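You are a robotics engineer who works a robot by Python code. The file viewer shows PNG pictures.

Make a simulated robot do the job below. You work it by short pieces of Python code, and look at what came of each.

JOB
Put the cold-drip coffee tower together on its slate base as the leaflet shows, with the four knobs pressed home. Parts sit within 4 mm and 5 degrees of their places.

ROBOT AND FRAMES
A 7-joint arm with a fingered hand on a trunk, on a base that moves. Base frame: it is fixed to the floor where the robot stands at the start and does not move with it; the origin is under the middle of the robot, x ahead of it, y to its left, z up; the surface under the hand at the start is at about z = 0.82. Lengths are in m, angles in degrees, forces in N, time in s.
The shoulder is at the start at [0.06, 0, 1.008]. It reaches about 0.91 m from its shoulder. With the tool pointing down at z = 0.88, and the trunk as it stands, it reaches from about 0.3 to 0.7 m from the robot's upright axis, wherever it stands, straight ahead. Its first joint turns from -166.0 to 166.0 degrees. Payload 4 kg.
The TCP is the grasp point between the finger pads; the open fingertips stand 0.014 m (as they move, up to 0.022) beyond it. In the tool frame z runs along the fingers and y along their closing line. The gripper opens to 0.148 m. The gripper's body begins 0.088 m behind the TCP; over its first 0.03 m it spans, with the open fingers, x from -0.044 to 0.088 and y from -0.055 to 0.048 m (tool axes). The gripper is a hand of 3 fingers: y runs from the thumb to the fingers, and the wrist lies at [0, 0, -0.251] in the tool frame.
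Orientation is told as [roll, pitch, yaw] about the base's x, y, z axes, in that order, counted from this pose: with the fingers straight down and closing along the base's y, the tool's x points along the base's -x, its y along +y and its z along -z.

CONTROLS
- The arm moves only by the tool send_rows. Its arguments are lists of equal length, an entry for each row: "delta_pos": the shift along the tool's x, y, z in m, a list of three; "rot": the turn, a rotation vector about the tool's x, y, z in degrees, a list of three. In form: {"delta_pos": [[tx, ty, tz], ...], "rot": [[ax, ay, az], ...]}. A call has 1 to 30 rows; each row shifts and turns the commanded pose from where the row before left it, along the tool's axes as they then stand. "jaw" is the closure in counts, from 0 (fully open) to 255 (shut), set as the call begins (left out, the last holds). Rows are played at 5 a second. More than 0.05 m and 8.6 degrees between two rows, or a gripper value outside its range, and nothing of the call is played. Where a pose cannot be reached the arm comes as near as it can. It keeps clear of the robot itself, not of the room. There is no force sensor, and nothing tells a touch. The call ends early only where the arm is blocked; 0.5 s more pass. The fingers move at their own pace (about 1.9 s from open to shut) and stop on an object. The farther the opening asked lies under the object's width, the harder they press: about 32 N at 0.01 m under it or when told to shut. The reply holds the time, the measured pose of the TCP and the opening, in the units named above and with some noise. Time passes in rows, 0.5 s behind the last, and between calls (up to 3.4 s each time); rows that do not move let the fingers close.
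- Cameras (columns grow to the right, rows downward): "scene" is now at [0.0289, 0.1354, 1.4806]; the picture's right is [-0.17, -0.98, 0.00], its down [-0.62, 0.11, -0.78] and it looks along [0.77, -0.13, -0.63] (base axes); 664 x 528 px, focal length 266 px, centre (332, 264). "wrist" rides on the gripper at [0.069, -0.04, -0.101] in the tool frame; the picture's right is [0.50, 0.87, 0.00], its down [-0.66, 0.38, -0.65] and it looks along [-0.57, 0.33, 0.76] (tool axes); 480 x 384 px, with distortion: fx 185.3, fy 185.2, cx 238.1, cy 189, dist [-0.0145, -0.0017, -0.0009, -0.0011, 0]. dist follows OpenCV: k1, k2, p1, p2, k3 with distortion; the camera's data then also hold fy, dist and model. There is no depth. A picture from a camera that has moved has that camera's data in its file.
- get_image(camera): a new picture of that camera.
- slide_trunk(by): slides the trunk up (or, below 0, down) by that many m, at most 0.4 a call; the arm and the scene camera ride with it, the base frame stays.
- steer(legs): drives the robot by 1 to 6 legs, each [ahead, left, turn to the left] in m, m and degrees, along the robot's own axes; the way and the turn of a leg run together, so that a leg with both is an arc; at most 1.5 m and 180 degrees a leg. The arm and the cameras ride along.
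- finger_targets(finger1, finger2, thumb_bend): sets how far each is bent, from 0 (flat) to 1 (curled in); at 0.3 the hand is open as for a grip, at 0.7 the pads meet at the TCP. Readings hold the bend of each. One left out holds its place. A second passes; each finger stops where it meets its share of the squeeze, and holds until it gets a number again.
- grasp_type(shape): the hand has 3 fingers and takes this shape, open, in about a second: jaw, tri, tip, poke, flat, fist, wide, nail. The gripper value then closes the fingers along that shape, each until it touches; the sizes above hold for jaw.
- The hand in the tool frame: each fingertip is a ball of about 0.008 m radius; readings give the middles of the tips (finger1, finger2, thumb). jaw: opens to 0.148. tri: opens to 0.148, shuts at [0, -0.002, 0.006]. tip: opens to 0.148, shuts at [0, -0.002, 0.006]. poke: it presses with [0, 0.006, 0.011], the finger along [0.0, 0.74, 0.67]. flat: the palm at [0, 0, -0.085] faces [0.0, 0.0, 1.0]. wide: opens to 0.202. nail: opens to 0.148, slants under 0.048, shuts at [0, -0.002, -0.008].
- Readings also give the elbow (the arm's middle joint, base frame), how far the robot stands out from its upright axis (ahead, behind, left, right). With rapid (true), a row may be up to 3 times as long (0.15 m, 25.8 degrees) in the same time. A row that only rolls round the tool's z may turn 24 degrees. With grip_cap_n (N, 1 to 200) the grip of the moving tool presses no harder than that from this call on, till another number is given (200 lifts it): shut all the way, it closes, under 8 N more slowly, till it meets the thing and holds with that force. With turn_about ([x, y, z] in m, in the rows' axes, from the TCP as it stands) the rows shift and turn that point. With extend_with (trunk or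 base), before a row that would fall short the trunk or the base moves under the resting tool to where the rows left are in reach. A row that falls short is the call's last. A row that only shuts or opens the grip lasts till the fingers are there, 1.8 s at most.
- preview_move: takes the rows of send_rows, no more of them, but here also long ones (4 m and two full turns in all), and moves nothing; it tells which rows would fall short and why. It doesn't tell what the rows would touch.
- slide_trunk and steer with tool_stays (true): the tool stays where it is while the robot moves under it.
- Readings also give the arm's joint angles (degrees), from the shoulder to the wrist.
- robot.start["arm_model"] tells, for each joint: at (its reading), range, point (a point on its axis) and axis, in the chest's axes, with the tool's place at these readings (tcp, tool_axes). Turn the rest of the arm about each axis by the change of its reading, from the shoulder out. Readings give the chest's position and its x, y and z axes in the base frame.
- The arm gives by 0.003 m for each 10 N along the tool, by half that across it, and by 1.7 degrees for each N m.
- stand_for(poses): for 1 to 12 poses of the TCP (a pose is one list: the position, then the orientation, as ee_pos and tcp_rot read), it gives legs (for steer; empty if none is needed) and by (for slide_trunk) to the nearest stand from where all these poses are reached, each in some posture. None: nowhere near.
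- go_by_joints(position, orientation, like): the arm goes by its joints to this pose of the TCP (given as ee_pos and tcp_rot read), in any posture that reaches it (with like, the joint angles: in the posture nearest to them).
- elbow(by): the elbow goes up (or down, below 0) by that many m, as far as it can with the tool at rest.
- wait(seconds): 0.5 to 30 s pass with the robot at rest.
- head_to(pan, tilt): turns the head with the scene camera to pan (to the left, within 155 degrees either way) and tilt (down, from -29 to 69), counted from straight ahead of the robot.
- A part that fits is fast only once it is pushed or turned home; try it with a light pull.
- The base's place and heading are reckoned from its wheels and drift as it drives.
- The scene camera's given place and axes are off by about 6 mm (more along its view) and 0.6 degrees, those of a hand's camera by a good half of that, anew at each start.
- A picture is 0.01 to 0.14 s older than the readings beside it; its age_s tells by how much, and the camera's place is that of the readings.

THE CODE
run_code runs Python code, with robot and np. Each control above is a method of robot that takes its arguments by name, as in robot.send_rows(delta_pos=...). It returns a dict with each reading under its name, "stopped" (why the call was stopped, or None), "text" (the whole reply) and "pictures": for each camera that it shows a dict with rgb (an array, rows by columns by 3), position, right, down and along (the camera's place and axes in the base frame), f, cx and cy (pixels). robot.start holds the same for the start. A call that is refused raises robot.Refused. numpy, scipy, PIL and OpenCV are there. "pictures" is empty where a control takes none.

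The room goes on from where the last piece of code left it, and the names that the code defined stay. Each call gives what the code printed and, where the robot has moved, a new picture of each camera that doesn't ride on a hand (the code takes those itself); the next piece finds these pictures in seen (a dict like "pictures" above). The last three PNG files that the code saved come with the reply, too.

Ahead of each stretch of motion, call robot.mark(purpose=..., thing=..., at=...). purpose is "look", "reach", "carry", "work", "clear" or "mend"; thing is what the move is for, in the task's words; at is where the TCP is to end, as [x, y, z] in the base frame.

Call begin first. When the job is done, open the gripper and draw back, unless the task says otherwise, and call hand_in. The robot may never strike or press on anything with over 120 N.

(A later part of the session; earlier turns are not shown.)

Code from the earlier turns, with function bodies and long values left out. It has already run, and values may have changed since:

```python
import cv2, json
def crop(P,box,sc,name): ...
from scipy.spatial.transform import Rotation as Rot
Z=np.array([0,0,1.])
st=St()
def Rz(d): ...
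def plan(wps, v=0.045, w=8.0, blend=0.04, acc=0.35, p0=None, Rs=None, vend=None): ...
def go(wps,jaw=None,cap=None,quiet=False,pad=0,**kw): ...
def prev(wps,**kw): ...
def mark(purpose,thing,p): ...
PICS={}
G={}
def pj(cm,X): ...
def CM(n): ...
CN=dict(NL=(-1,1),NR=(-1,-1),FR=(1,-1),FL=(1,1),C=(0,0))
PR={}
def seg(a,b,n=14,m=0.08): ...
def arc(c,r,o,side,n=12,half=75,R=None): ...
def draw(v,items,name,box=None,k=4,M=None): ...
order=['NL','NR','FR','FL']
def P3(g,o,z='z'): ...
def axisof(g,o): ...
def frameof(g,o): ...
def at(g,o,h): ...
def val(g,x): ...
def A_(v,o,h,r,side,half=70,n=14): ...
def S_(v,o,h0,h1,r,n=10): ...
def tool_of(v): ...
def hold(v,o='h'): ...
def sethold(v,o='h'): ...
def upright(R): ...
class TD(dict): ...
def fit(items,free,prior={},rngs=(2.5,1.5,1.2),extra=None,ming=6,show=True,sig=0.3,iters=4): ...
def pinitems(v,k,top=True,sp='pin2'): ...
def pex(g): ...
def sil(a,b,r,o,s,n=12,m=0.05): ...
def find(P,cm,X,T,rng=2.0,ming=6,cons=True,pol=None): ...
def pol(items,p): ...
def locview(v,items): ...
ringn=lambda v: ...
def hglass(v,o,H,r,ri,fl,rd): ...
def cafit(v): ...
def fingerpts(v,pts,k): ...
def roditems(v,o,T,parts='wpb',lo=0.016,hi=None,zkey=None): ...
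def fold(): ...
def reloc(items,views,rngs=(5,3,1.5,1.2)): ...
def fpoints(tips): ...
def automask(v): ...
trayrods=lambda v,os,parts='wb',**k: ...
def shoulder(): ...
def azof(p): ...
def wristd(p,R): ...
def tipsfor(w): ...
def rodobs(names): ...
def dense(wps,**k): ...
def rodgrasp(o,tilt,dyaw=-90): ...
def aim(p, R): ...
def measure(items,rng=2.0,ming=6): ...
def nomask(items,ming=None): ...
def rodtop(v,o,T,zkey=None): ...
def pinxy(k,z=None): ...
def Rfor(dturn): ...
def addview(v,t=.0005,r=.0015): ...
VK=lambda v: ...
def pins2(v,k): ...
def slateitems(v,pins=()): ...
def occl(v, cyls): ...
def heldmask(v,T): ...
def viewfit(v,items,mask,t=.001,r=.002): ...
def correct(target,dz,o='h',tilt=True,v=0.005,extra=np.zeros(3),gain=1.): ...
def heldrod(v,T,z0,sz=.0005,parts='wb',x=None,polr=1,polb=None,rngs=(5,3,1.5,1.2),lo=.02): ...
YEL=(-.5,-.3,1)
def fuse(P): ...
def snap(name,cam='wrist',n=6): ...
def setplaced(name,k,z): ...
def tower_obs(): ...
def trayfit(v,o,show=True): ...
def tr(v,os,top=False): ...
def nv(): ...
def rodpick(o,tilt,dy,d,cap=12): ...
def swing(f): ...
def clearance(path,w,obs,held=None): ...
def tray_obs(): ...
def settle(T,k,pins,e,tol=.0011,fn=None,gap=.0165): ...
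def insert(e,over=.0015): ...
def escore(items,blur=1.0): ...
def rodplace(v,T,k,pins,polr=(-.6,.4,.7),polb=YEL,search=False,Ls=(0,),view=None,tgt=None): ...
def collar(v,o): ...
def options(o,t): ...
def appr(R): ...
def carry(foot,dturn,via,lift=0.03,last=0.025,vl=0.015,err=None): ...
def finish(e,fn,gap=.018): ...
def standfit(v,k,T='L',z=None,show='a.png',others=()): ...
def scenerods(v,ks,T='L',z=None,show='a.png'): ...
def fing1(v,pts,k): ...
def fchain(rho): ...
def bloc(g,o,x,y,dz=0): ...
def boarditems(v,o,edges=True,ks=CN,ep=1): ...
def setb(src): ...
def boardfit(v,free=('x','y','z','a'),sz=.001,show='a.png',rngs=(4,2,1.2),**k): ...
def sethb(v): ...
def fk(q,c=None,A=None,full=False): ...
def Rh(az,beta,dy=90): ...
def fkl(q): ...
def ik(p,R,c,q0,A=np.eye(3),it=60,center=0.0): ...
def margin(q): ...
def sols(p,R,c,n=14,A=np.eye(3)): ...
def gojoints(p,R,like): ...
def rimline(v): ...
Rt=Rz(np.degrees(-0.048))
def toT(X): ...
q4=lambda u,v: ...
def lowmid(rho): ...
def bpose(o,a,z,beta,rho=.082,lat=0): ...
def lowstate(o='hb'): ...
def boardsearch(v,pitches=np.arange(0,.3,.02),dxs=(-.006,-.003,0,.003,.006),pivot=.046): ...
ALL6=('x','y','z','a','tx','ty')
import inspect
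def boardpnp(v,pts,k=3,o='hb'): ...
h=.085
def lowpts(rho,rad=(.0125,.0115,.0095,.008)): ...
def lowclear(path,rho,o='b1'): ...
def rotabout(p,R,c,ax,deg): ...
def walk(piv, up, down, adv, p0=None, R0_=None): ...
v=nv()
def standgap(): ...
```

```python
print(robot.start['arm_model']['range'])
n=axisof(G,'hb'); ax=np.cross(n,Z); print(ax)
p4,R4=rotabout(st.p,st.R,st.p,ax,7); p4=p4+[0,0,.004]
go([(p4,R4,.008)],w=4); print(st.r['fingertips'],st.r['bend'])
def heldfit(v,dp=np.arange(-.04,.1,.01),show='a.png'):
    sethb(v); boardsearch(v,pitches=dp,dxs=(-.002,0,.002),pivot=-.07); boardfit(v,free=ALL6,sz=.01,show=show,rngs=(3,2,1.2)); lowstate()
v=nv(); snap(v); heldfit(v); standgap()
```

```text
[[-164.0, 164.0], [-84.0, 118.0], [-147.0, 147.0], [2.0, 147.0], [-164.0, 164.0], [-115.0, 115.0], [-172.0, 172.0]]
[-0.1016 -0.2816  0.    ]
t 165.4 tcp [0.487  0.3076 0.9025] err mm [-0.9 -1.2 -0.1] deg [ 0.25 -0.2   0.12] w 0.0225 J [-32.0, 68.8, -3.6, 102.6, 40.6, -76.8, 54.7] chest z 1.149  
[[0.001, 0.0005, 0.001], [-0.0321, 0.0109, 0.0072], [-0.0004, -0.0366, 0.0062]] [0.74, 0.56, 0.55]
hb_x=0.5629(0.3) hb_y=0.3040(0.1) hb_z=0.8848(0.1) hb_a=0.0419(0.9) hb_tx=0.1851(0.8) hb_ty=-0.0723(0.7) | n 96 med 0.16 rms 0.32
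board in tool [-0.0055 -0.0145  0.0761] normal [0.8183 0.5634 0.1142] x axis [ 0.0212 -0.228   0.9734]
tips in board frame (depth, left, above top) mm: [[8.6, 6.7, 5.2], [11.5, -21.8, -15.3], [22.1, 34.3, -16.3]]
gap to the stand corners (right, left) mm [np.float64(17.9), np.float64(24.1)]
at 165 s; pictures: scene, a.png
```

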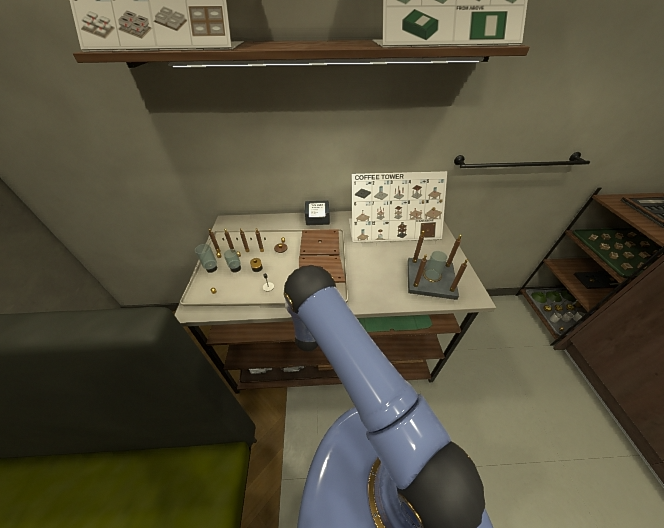

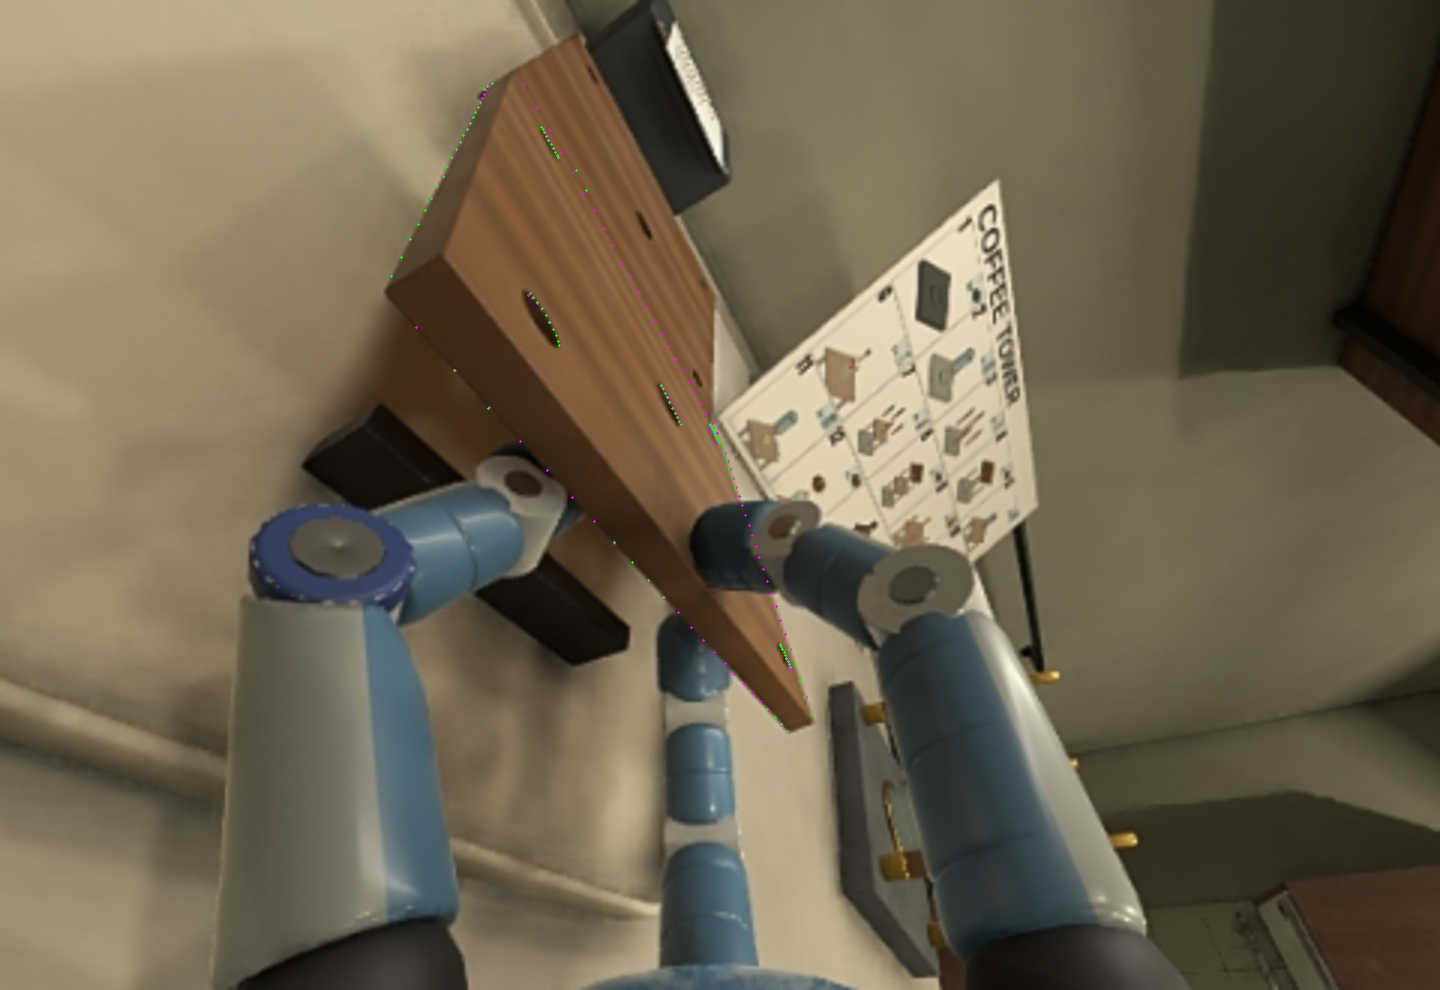

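```python
def boardpose(c,yaw,pitch=0,roll=0):
    Ft=np.c_[st.hx,np.cross(st.ha,st.hx),st.ha]; Fw=Rz(yaw)@Rot.from_euler('yx',[pitch,roll],degrees=True).as_matrix(); R=Fw@Ft.T
    return np.array(c)-R@st.hp,R
ya=np.degrees(G['sl_a']); cs=np.array([G['sl_x'],G['sl_y'],0]); es=Rz(ya)@[1,0,0]; print(ya,cs)
w=[(*boardpose([.555,.295,.935],0),.02),(*boardpose([.52,.17,1.04],-5),.035),(*boardpose(cs-.035*es+[0,.02,1.052],ya),.035),(*boardpose(cs+[0,0,1.031],ya),.015)]
path=plan(w,blend=.06,acc=.25,w=5); print(len(path))
for q in path[::2]: print(np.round(q[0],3),np.round(q[0]+q[1]@st.hp,3))
prev(w,blend=.06,acc=.25,w=5)
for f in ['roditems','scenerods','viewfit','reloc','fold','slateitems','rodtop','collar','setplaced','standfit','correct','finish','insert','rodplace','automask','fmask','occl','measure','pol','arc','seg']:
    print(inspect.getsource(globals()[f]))
```

```text
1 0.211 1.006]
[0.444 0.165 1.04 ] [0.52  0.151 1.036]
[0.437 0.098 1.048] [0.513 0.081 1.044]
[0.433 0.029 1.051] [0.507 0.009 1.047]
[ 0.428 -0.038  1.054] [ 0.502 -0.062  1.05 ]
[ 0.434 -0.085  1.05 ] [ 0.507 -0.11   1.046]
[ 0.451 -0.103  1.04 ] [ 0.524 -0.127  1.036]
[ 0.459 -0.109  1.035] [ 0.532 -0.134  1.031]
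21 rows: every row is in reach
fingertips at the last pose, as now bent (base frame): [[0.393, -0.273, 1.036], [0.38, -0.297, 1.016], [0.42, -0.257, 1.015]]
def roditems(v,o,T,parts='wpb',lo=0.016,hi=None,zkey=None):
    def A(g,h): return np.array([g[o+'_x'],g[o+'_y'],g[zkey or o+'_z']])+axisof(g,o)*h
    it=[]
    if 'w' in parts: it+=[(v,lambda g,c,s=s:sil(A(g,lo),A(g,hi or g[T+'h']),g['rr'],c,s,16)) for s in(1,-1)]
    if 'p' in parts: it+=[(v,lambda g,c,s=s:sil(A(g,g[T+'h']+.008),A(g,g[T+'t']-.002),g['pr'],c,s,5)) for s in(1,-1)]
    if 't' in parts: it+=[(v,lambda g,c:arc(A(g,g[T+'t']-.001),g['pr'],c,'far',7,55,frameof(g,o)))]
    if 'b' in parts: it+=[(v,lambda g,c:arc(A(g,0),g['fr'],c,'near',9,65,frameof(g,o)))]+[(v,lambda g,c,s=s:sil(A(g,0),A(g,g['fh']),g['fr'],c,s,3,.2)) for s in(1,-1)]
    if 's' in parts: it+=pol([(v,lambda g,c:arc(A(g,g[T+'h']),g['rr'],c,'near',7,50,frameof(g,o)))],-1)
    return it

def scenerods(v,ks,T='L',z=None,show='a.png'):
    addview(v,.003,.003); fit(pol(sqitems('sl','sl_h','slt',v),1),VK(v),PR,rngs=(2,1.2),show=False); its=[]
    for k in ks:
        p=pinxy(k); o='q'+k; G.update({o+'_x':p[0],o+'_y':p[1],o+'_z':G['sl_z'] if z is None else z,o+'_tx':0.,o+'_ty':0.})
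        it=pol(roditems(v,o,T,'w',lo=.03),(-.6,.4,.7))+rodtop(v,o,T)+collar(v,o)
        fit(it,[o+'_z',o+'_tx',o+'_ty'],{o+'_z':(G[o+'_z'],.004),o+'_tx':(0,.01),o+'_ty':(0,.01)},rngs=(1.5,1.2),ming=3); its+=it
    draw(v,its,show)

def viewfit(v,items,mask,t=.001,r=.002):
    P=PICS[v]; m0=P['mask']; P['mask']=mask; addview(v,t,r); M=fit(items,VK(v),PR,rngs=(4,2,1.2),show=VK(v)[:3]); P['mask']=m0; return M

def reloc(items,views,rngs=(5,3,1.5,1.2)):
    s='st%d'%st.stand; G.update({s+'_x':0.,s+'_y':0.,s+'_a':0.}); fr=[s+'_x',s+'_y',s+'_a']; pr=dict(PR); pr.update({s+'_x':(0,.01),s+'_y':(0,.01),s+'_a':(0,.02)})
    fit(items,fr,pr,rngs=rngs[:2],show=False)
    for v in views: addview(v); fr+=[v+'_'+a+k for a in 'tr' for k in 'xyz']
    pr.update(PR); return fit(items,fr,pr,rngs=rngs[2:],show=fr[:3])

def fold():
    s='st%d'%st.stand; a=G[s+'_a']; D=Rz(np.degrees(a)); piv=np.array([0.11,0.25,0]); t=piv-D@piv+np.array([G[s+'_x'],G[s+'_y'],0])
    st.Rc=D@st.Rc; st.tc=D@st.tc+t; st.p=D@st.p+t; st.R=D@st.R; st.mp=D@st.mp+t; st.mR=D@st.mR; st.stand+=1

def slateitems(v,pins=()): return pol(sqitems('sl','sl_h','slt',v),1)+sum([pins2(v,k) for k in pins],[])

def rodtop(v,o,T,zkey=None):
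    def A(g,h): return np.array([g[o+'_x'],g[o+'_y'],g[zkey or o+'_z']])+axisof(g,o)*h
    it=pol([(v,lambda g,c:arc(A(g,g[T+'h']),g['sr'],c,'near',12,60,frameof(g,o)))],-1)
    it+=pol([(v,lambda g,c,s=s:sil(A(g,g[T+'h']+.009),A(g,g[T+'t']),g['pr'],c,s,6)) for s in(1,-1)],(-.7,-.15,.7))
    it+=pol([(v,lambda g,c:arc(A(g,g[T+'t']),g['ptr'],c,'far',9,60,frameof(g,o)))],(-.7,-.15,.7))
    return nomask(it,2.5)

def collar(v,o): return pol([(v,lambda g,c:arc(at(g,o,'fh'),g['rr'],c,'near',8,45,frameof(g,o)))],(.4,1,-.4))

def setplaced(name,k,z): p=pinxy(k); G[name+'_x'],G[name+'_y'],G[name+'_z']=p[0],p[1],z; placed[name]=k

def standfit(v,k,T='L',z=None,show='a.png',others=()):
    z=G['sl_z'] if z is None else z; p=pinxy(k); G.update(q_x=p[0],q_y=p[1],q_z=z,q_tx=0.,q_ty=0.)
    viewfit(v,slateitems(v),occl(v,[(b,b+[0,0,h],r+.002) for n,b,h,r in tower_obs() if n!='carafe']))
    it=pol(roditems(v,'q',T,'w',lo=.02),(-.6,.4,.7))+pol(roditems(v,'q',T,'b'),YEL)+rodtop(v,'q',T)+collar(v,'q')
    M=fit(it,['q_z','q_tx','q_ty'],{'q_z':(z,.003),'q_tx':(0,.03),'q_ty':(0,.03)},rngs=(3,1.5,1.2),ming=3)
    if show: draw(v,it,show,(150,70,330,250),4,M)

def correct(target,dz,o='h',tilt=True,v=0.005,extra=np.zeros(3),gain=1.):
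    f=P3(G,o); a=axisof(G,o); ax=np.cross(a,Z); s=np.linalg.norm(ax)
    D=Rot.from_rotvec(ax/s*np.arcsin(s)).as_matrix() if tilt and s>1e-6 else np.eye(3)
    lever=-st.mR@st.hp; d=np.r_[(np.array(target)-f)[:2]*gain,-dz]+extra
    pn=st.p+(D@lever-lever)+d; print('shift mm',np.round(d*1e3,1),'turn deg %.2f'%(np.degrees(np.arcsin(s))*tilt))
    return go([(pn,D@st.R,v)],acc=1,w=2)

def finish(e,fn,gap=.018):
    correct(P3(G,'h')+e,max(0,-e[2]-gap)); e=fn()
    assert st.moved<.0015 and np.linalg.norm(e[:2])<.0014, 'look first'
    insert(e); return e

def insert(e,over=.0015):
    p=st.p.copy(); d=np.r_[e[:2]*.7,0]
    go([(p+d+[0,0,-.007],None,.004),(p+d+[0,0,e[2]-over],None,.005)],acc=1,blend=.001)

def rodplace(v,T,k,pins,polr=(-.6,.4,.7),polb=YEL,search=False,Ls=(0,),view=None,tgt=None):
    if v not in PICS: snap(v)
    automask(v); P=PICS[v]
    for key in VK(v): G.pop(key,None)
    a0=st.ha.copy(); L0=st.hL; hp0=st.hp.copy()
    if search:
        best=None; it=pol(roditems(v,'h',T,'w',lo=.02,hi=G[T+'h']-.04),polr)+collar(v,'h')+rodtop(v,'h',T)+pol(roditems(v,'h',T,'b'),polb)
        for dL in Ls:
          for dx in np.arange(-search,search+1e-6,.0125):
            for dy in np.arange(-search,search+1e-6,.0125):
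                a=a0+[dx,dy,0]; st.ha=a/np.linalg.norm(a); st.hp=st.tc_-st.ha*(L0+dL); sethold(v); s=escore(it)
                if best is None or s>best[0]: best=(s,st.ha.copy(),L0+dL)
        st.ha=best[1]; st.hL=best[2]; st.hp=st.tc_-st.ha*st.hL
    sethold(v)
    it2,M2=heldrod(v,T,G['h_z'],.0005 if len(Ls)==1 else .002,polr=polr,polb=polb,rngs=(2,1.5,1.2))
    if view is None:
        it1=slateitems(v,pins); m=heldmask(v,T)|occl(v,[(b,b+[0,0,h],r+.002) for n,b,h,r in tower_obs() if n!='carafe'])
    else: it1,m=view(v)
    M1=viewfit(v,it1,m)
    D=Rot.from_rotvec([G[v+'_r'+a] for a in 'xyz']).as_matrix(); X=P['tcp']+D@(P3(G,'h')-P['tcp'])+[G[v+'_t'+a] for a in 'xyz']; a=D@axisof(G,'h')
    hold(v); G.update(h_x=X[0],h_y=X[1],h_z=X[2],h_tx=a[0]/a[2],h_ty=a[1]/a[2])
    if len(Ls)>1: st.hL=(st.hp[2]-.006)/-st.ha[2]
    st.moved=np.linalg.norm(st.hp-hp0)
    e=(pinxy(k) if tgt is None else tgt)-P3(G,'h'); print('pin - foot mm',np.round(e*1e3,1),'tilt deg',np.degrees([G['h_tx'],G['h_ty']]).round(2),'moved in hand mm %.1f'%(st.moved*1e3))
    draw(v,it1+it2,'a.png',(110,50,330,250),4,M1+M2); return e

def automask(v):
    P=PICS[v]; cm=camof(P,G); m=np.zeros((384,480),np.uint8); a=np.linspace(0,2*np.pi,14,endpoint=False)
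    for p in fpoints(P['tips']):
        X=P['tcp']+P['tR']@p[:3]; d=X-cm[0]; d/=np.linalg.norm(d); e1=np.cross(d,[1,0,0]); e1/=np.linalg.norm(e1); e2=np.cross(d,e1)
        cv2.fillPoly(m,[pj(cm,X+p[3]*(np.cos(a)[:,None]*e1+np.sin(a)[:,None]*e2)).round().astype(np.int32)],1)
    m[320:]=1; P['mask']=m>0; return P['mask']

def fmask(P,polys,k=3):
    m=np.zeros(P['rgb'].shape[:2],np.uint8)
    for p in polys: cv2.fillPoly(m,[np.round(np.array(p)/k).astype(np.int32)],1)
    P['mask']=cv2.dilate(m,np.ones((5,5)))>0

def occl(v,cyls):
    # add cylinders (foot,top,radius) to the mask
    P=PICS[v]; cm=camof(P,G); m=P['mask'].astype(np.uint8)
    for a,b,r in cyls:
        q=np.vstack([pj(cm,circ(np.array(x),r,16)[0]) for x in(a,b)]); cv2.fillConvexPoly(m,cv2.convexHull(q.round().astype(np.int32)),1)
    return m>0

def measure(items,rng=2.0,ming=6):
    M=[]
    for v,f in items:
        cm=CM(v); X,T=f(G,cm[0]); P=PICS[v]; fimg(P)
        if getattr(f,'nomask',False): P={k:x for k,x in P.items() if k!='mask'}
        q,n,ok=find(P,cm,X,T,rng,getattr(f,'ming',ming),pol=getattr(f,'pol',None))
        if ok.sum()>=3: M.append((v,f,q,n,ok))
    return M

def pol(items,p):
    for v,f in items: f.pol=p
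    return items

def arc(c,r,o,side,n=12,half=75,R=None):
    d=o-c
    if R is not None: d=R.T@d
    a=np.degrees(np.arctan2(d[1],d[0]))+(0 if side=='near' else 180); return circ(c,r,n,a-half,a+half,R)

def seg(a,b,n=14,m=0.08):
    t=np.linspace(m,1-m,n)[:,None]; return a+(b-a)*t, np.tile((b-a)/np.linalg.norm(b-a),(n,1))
at 165 s; pictures: scene
```

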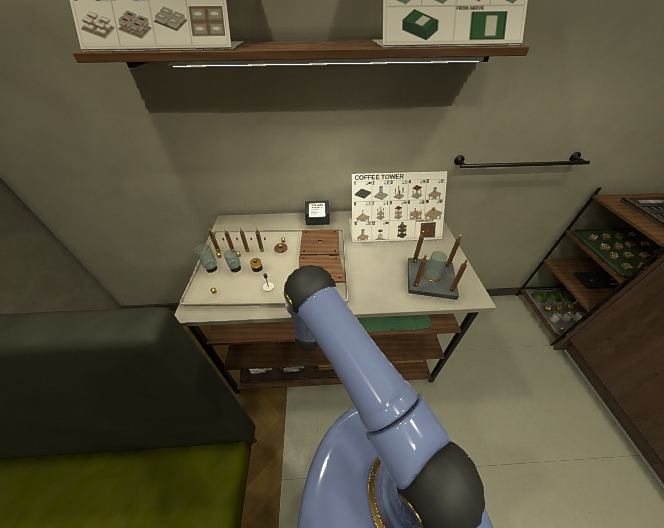

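```python
w[-1]=(*boardpose(cs+[0,0,1.035],ya),.015)
pe=boardpose(cs+[0,0,.989],ya)[0]; mark('carry','first board',pe)
go(w,blend=.06,acc=.25,w=5); print(st.r['fingertips'],st.r['bend'])
v=nv(); snap(v); heldfit(v,dp=np.arange(-.03,.06,.005)); print(v)
```

```text
t 170.0 tcp [ 0.4578 -0.111   1.0387] err mm [-0.8 -1.9 -0.3] deg [0.11 0.06 0.13] w 0.0226 J [-2.3, 59.1, -29.6, 116.1, 12.7, -83.1, 78.4] chest z 1.1492  
[[0.001, 0.0005, 0.001], [-0.033, 0.011, 0.0074], [-0.0004, -0.0366, 0.0062]] [0.74, 0.56, 0.55]
hb_x=0.5347(0.4) hb_y=-0.1361(0.1) hb_z=1.0329(0.1) hb_a=-0.2197(1.6) hb_tx=0.0026(1.4) hb_ty=-0.0150(1.2) | n 48 med 0.14 rms 0.28
board in tool [-0.0057 -0.0167  0.0789] normal [0.8119 0.5712 0.1207] x axis [ 0.0281 -0.2448  0.9692]
tips in board frame (depth, left, above top) mm: [[5.4, 7.2, 5.8], [8.1, -22.3, -15.0], [19.5, 34.3, -15.9]]
W73
at 170 s; pictures: scene, a.png
```

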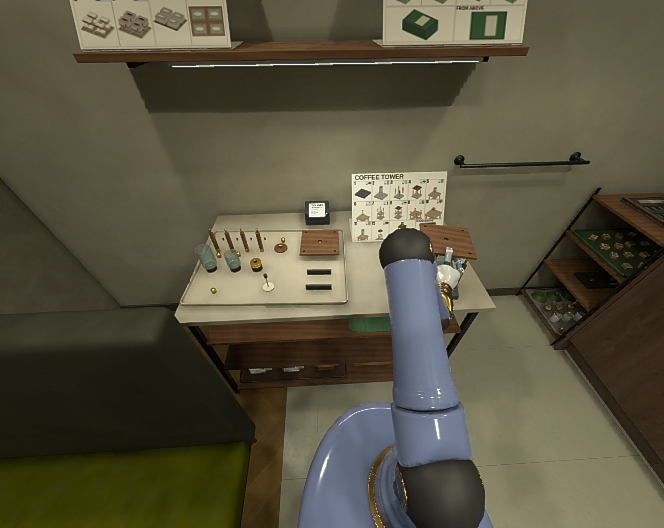

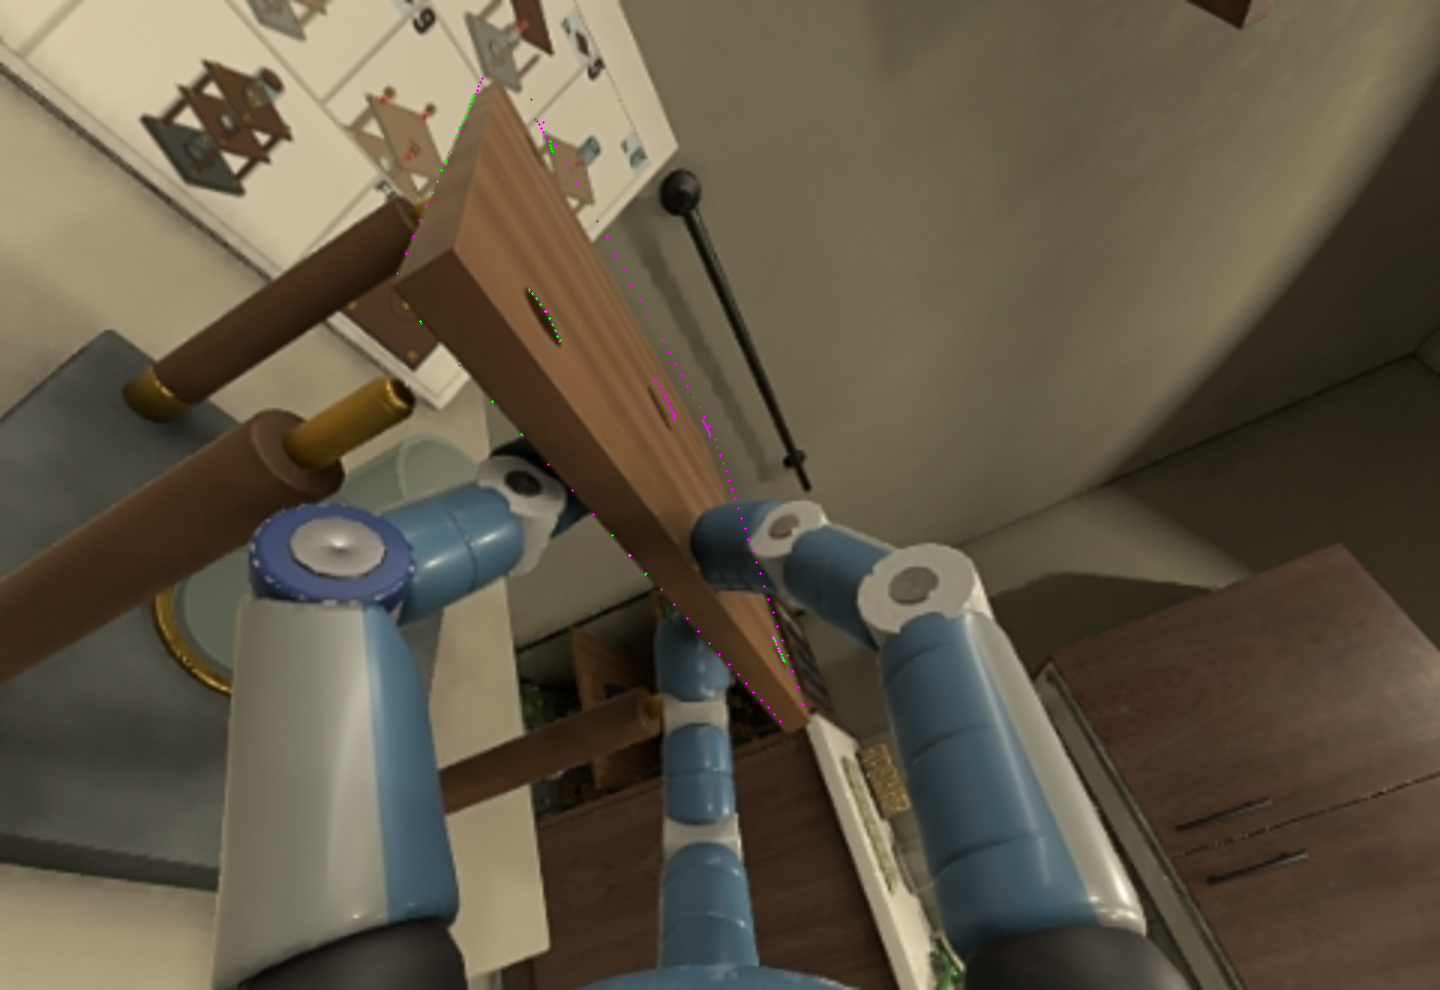

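```python
boardpnp(v,[((-h,h),(450,248)),((h,h),(497,79)),((-h,-h),(808,720)),((-.066,.066),(545,317)),((0,0),(662,405)),((-.066,-.066),(778,652)),((-h,h,-.0085),(398,285)),((-h,-h,-.0085),(787,732))])
boardfit(v,free=ALL6,sz=.01,rngs=(2,1.2)); lowstate()
snap('S_b2','scene'); crop(PICS['S_b2'],(395,205,495,305),12,'b.png')
```

```text
{'x': np.float64(0.5341), 'y': np.float64(-0.1375), 'z': np.float64(1.0302), 'a': np.float64(-0.2371), 'tx': np.float64(0.039), 'ty': np.float64(-0.0234)} res [ 0.6  0.4  0.6 -0.5  0.7  0.2 -1.   0.3 -1.   0.8 -0.2  0.2 -0.  -0.6  0.4 -0.7]
hb_x=0.5310(0.4) hb_y=-0.1362(0.2) hb_z=1.0309(0.1) hb_a=-0.2375(1.3) hb_tx=0.0389(0.9) hb_ty=-0.0254(1.0) | n 71 med 0.16 rms 0.35
board in tool [-0.0079 -0.0162  0.0754] normal [0.8111 0.5633 0.1575] x axis [-0.0132 -0.2515  0.9678]
tips in board frame (depth, left, above top) mm: [[8.7, 6.7, 4.9], [12.7, -22.7, -15.7], [23.0, 34.0, -16.3]]
at 170 s; pictures: a.png, b.png
```

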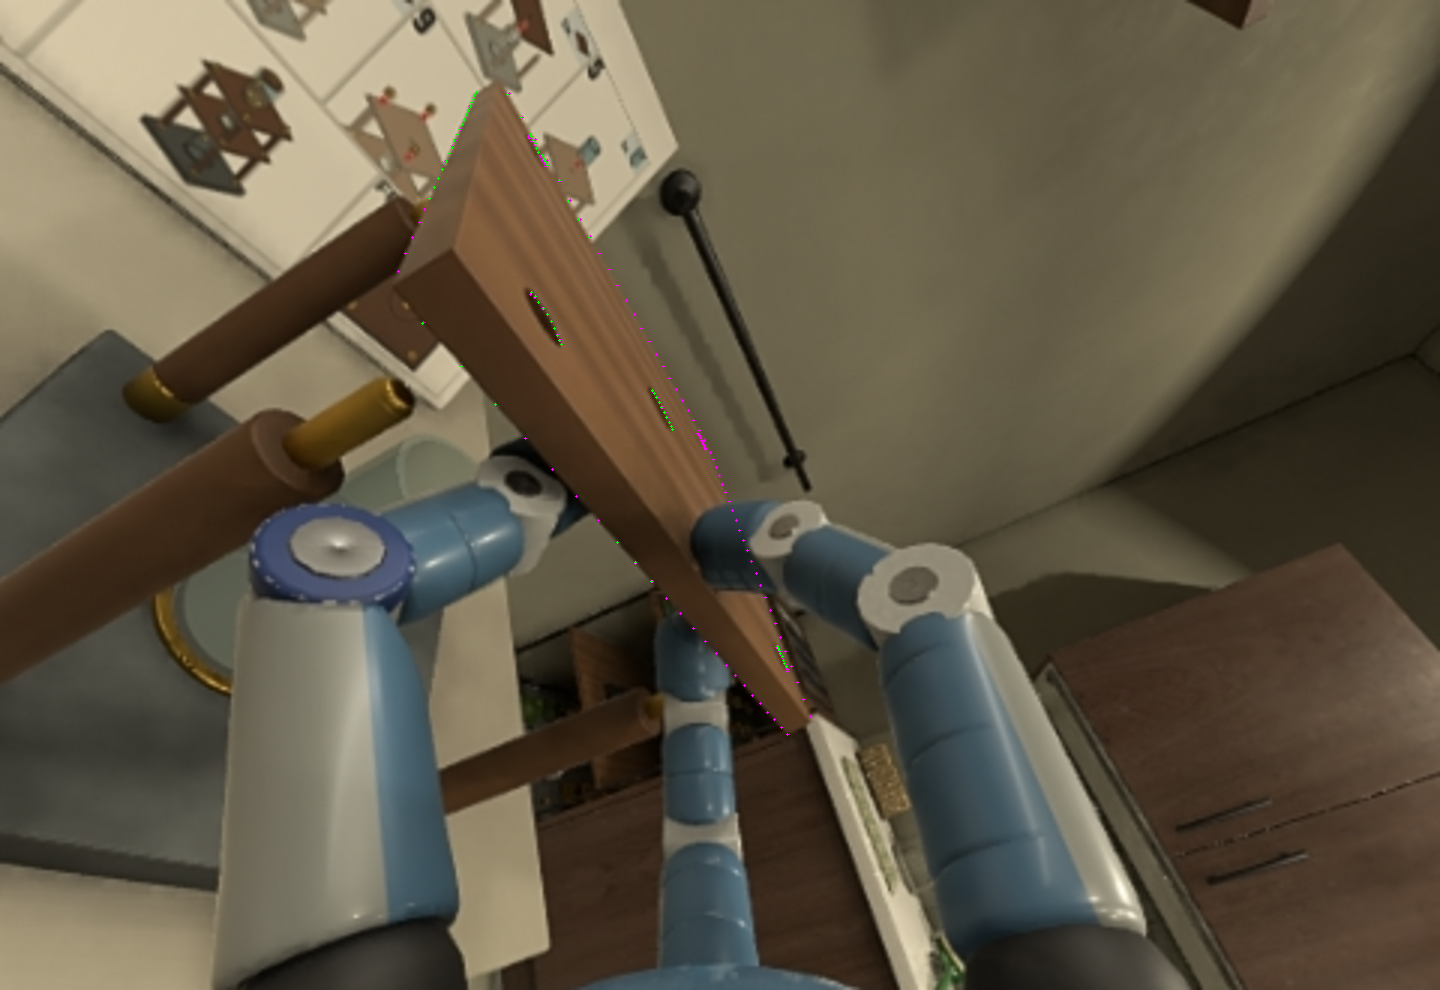

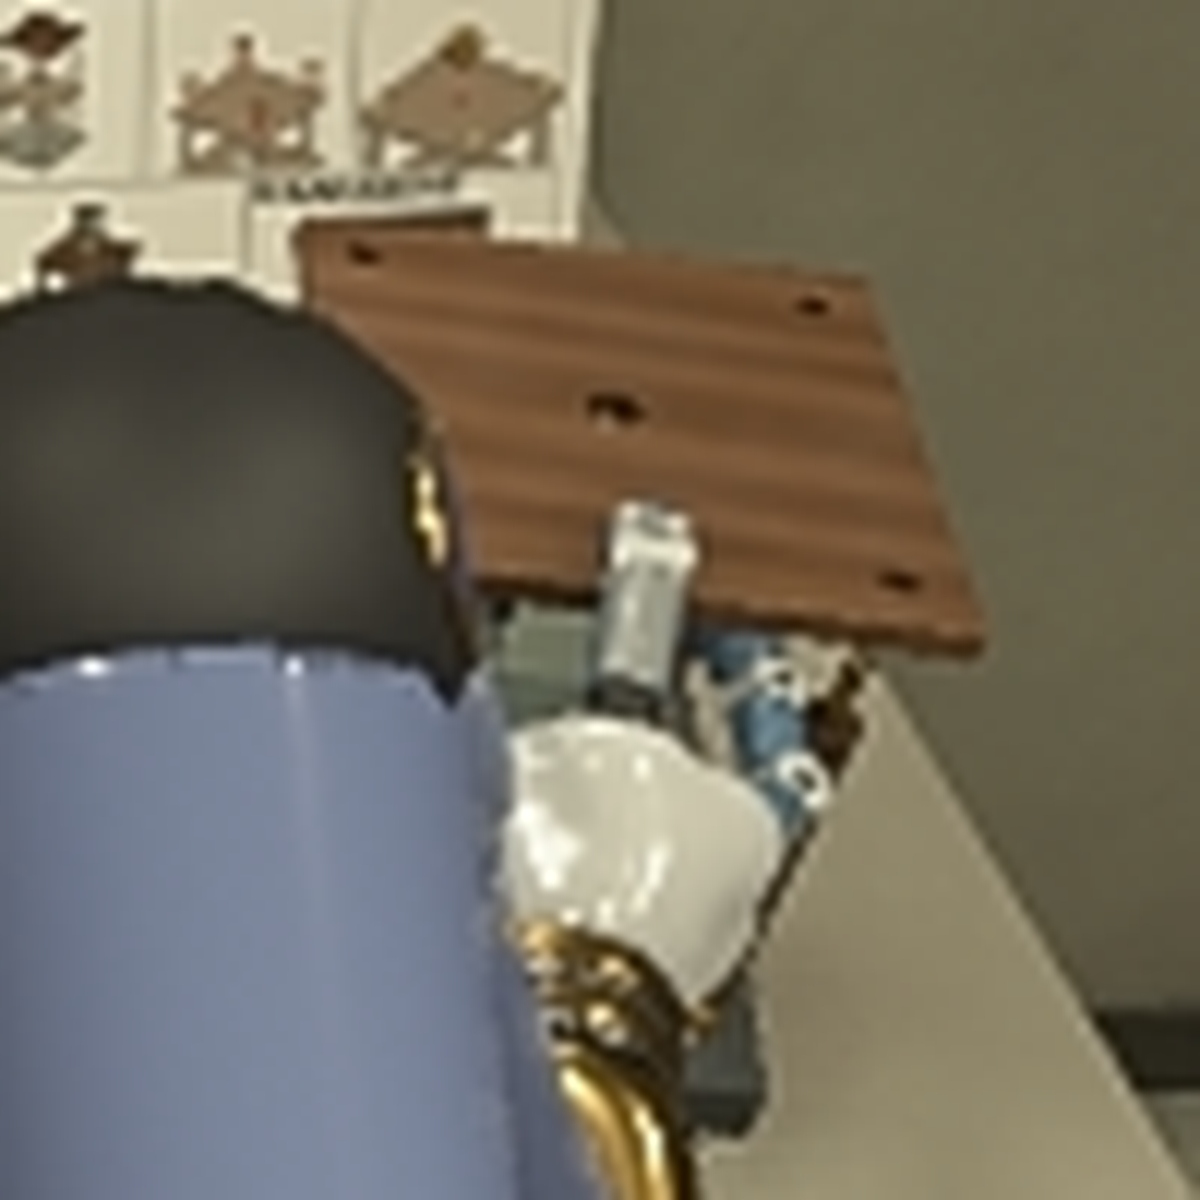

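```python
def boarditems2(v,o,ks=CN,near=True):
    it=[]
    for i in range(4):
        a,b=np.array(CN[order[i]]),np.array(CN[order[(i+1)%4]]); m=bloc(G,o,*((a+b)/2*G['bh'])); fc=(CM(v)[0]-m)@(m-P3(G,o))>0
        for d in([0,1] if fc else [0]):
            for s0,s1 in((0,.25),(.25,1)) if np.linalg.norm(bloc(G,o,*(a*G['bh']))-CM(v)[0])<np.linalg.norm(bloc(G,o,*(b*G['bh']))-CM(v)[0]) else((0,.75),(.75,1)):
                it+=[(v,lambda g,c,a=a+(b-a)*s0,b=a+(b-a)*s1,d=d:seg(bloc(g,o,*(a*g['bh']),-g['bt']*d),bloc(g,o,*(b*g['bh']),-g['bt']*d),16,.04))]
    for k in ks:
        c0=bloc(G,o,CN[k][0]*.066,CN[k][1]*.066); d=CM(v)[0]-c0; px=185*2*G['rh']*(d@axisof(G,o))/(d@d)
        if px>2.2:
            for side in('far','near') if near else('far',):
                it+=pol([(v,lambda g,c,k=k,side=side:arc(bloc(g,o,CN[k][0]*g['bp'],CN[k][1]*g['bp']),g['rc' if k=='C' else 'rh'],c,side,12,80,frameof(g,o)))],1)
    return it
G['bp']=.066
ini={'W64':(.5618,.3154,.8621,-.0445,.1246,-.0073),'W65':(.5673,.3182,.8630,-.0975,.2185,-.0103),'W66':(.5669,.3171,.8642,-.098,.1096,-.0764),'W67':(.5536,.3098,.8661,-.089,.2048,-.0113),'W69':(.56,.3084,.8656,-.0744,.2337,-.0113),'W70':(.5634,.3049,.8663,.043,.1866,-.0708),'W71':(.5618,.3054,.8731,.0506,.2952,-.1065),'W72':(.5629,.304,.8848,.0419,.1851,-.0723),'W73':(.532,-.1365,1.0307,-.2375,.039,-.025)}
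its=[];fr=[]
for v_,x in ini.items():
    o='B'+v_; G.update({o+'_'+a:b for a,b in zip(ALL6,x)}); fr+=[o+'_'+a for a in ALL6]; automask(v_); its+=boarditems2(v_,o)
G['bt']=.0083
M=fit(its,fr+['bt','rh','rc','bp'],{},rngs=(2,1.5,1.2),ming=4,show=['bt','rh','rc','bp']+fr[-18:])
draw('W73',[i for i in its if i[0]=='W73'],'a.png',(110,10,290,255),6,M)
draw('W70',[i for i in its if i[0]=='W70'],'b.png',(110,10,290,255),6,M)
```

```text
BW71_x=0.5633(0.2) BW71_y=0.3051(0.0) BW71_z=0.8723(0.1) BW71_a=0.0509(0.5) BW71_tx=0.2957(0.6) BW71_ty=-0.1064(0.6) BW72_x=0.5646(0.2) BW72_y=0.3036(0.0) BW72_z=0.8841(0.1) BW72_a=0.0411(0.6) BW72_tx=0.1864(0.6) BW72_ty=-0.0721(0.5) BW73_x=0.5332(0.3) BW73_y=-0.1373(0.1) BW73_z=1.0304(0.1) BW73_a=-0.2384(0.7) BW73_tx=0.0417(0.6) BW73_ty=-0.0246(0.5) bt=0.0096(0.0) rh=0.0050(0.0) rc=0.0077(0.1) bp=0.0661(0.0) | n 1583 med 0.10 rms 0.19
at 170 s; pictures: a.png, b.png
```

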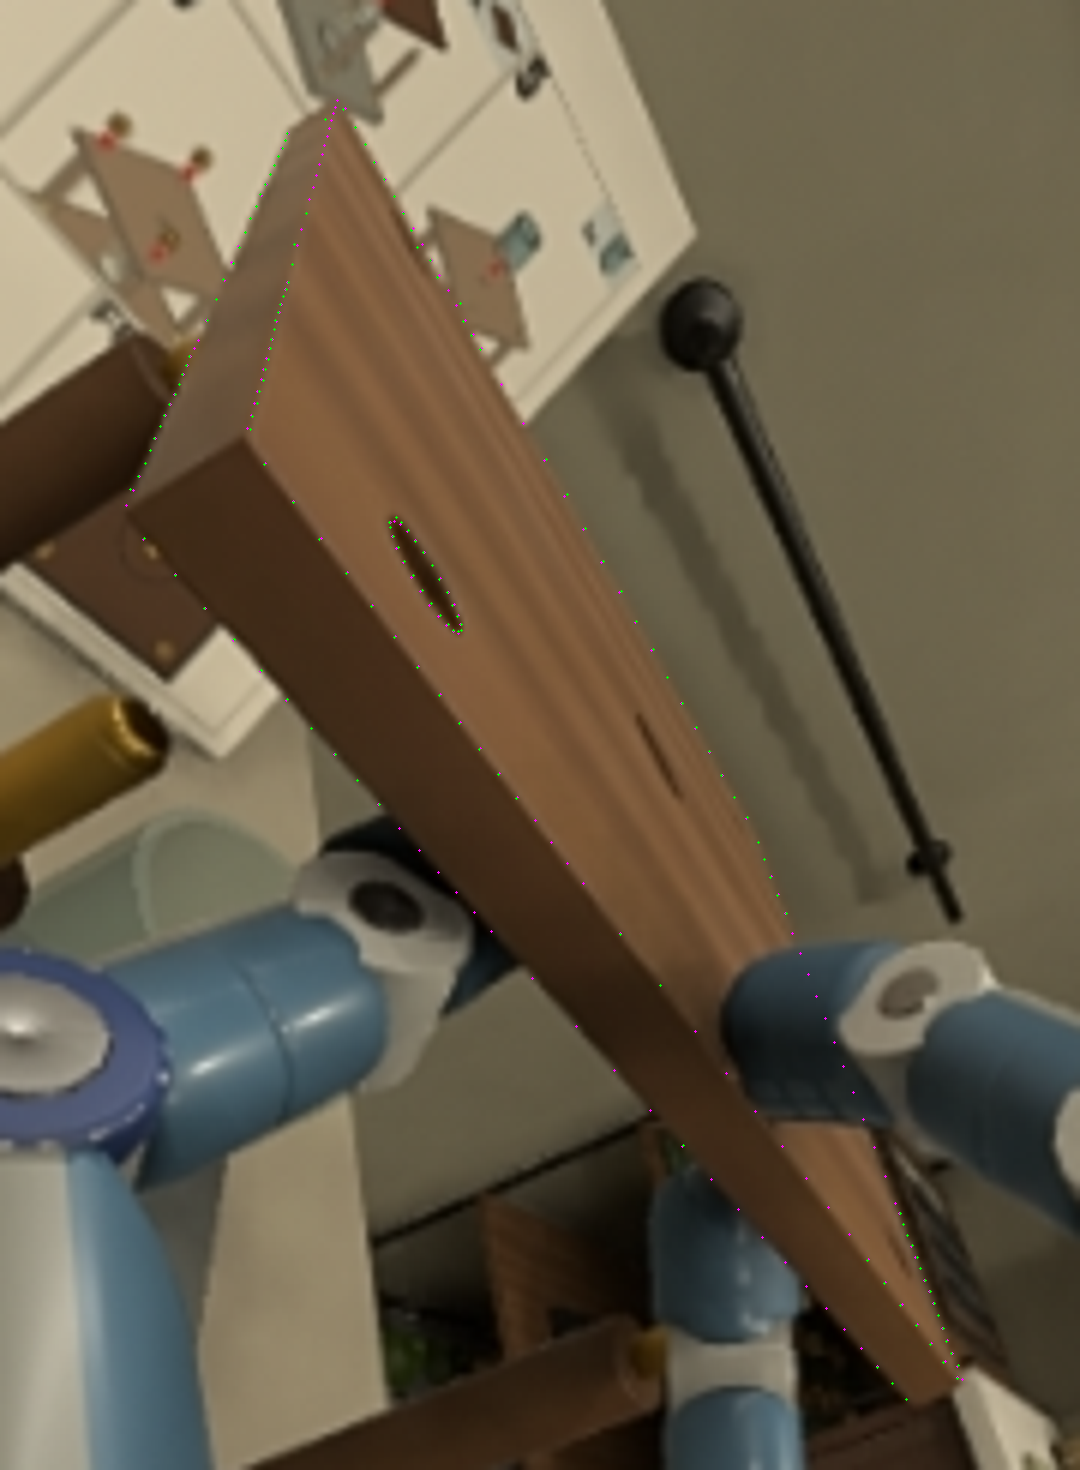

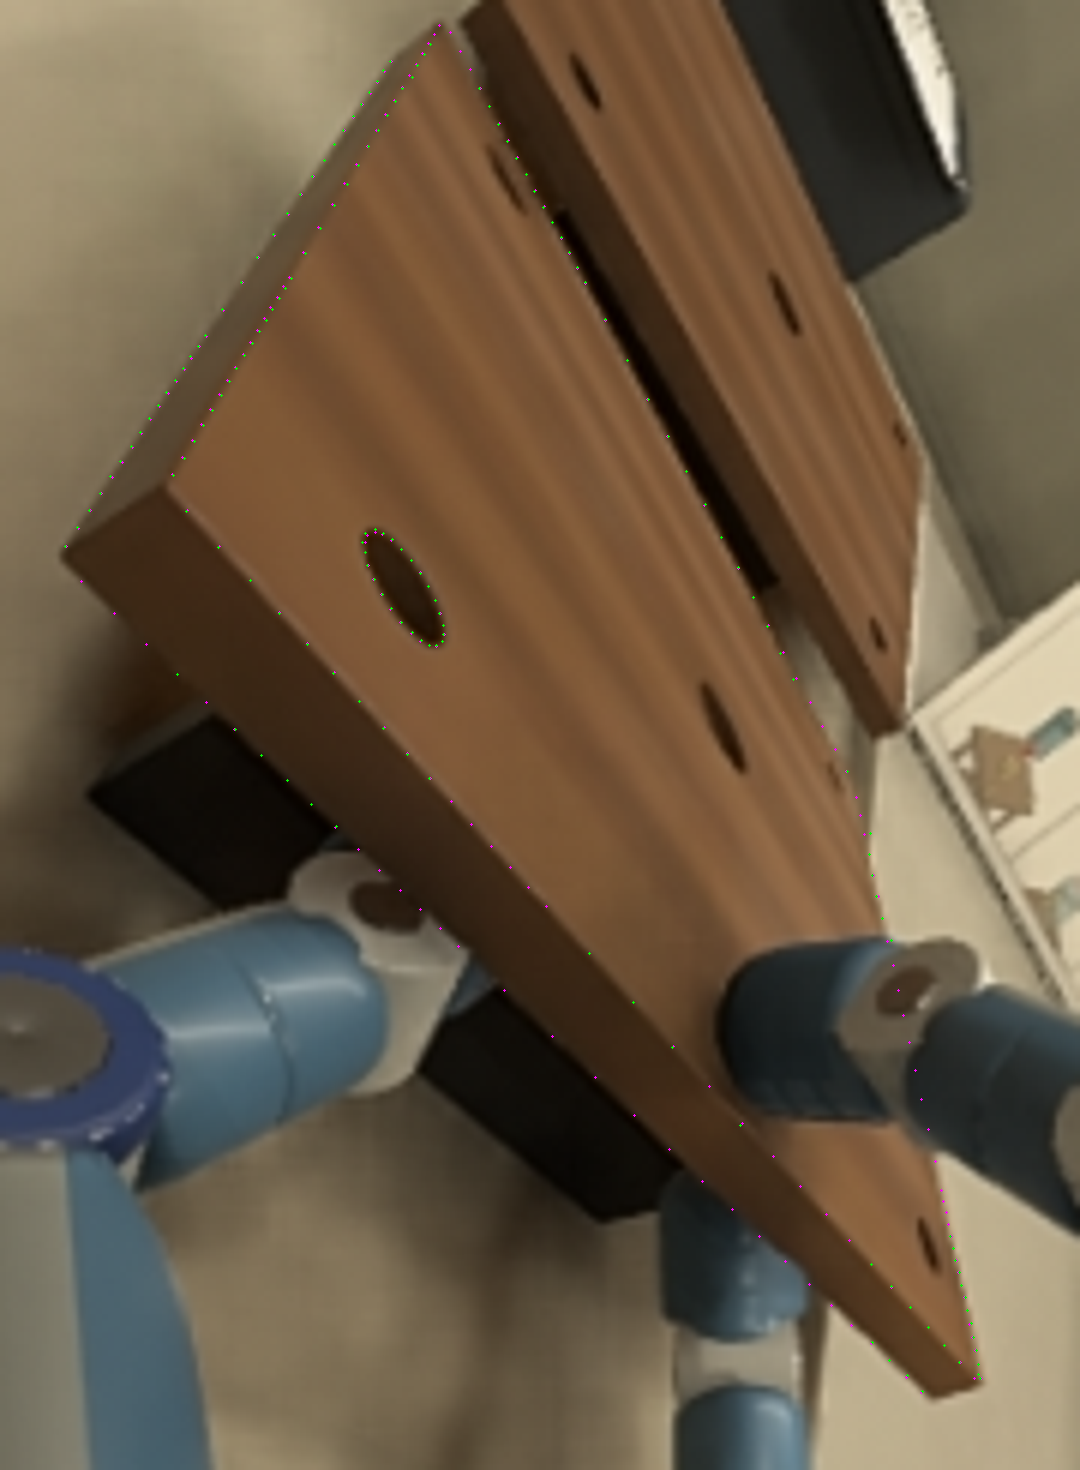

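```python
def boardmask(v,o='hb',grow=5):
    cm=CM(v); q=pj(cm,np.array([bloc(G,o,a*G['bh'],b*G['bh'],d) for a in(-1,1) for b in(-1,1) for d in(0,-G['bt'])])); m=np.zeros((384,480),np.uint8)
    cv2.fillConvexPoly(m,cv2.convexHull(q.round().astype(np.int32)),1); return cv2.dilate(m,np.ones((grow,grow)))>0
def boardfit(v,free=ALL6,sz=.01,show='a.png',rngs=(3,2,1.2),**k):
    automask(v); it=boarditems2(v,'hb'); M=fit(it,['hb_'+a for a in free],{'hb_z':(G['hb_z'],sz)},rngs=rngs,ming=4)
    P=PICS[v]; st.hp=P['tR'].T@(P3(G,'hb')-P['tcp']); st.ha=P['tR'].T@axisof(G,'hb'); st.hx=P['tR'].T@(bloc(G,'hb',1,0)-P3(G,'hb'))
    print('board in tool',st.hp,'normal',st.ha,'x axis',st.hx)
    if show: draw(v,it,show,(0,0,480,330),3,M)
    return it,M
G.update({'hb_'+a:G['BW73_'+a] for a in ALL6}); boardfit(v,show=None,rngs=(1.2,)); lowstate()
print({k:round(G[k],4) for k in('Lh','Lt','Kh','Kt','rr','pr','sr','ptr','fr','fh','sl_h','slt')})
def towerfit(v,ks=('NL','FL','NR'),T='L',z=None,show='a.png',slate=True,st_=.004):
    z=G['sl_z'] if z is None else z; P=PICS[v]; automask(v); m0=P['mask'].copy(); P['mask']=m0|boardmask(v); its=[]; pr={}; fr=[]
    for k in ks:
        p=pinxy(k); o='q'+k; G.update({o+'_x':p[0],o+'_y':p[1],o+'_z':z+.0015,o+'_tx':0.,o+'_ty':0.}); fr+=[o+'_z',o+'_tx',o+'_ty']; pr.update({o+'_z':(z+.0015,.001),o+'_tx':(0,st_),o+'_ty':(0,st_)})
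        its+=roditems(v,o,T,'w',lo=.02)+roditems(v,o,T,'p')
        its+=[(v,lambda g,c,o=o:arc(at(g,o,T+'h'),g['rr'],c,'far',10,80,frameof(g,o)))]
        if k=='FL' and slate: its+=pol(roditems(v,o,T,'b'),YEL)+collar(v,o)
    if slate: its+=slateitems(v)
    addview(v,.002,.004); pr.update(PR)
    M=fit(its,VK(v)+fr,pr,rngs=(5,3,1.5,1.2),ming=4); P['mask']=m0
    if show: draw(v,its,show,(0,40,270,310),5,M)
towerfit(v)
```

```text
hb_x=0.5332(0.2) hb_y=-0.1373(0.1) hb_z=1.0304(0.1) hb_a=-0.2384(0.7) hb_tx=0.0417(0.6) hb_ty=-0.0246(0.5) | n 156 med 0.16 rms 0.25
board in tool [-0.0087 -0.0166  0.0778] normal [0.8119 0.5615 0.1597] x axis [-0.0158 -0.2523  0.9675]
tips in board frame (depth, left, above top) mm: [[6.2, 7.2, 5.2], [10.3, -22.2, -15.5], [20.6, 34.6, -15.9]]
{'Lh': np.float64(0.1335), 'Lt': np.float64(0.1565), 'Kh': np.float64(0.1037), 'Kt': np.float64(0.1222), 'rr': np.float64(0.0088), 'pr': np.float64(0.004), 'sr': np.float64(0.0083), 'ptr': np.float64(0.004), 'fr': np.float64(0.0087), 'fh': 0.0185, 'sl_h': np.float64(0.0898), 'slt': np.float64(0.022)}
W73_tx=0.0001(0.4) W73_ty=0.0010(0.4) W73_tz=-0.0012(0.5) W73_rx=-0.0007(2.2) W73_ry=-0.0046(2.1) W73_rz=-0.0016(1.0) qNL_z=0.8464(0.5) qNL_tx=0.0064(3.0) qNL_ty=-0.0051(2.5) qFL_z=0.8469(0.3) qFL_tx=-0.0003(3.5) qFL_ty=0.0011(2.5) qNR_z=0.8485(0.5) qNR_tx=-0.0037(2.4) qNR_ty=-0.0003(3.8) | n 116 med 0.13 rms 0.35
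at 170 s; pictures: a.png
```

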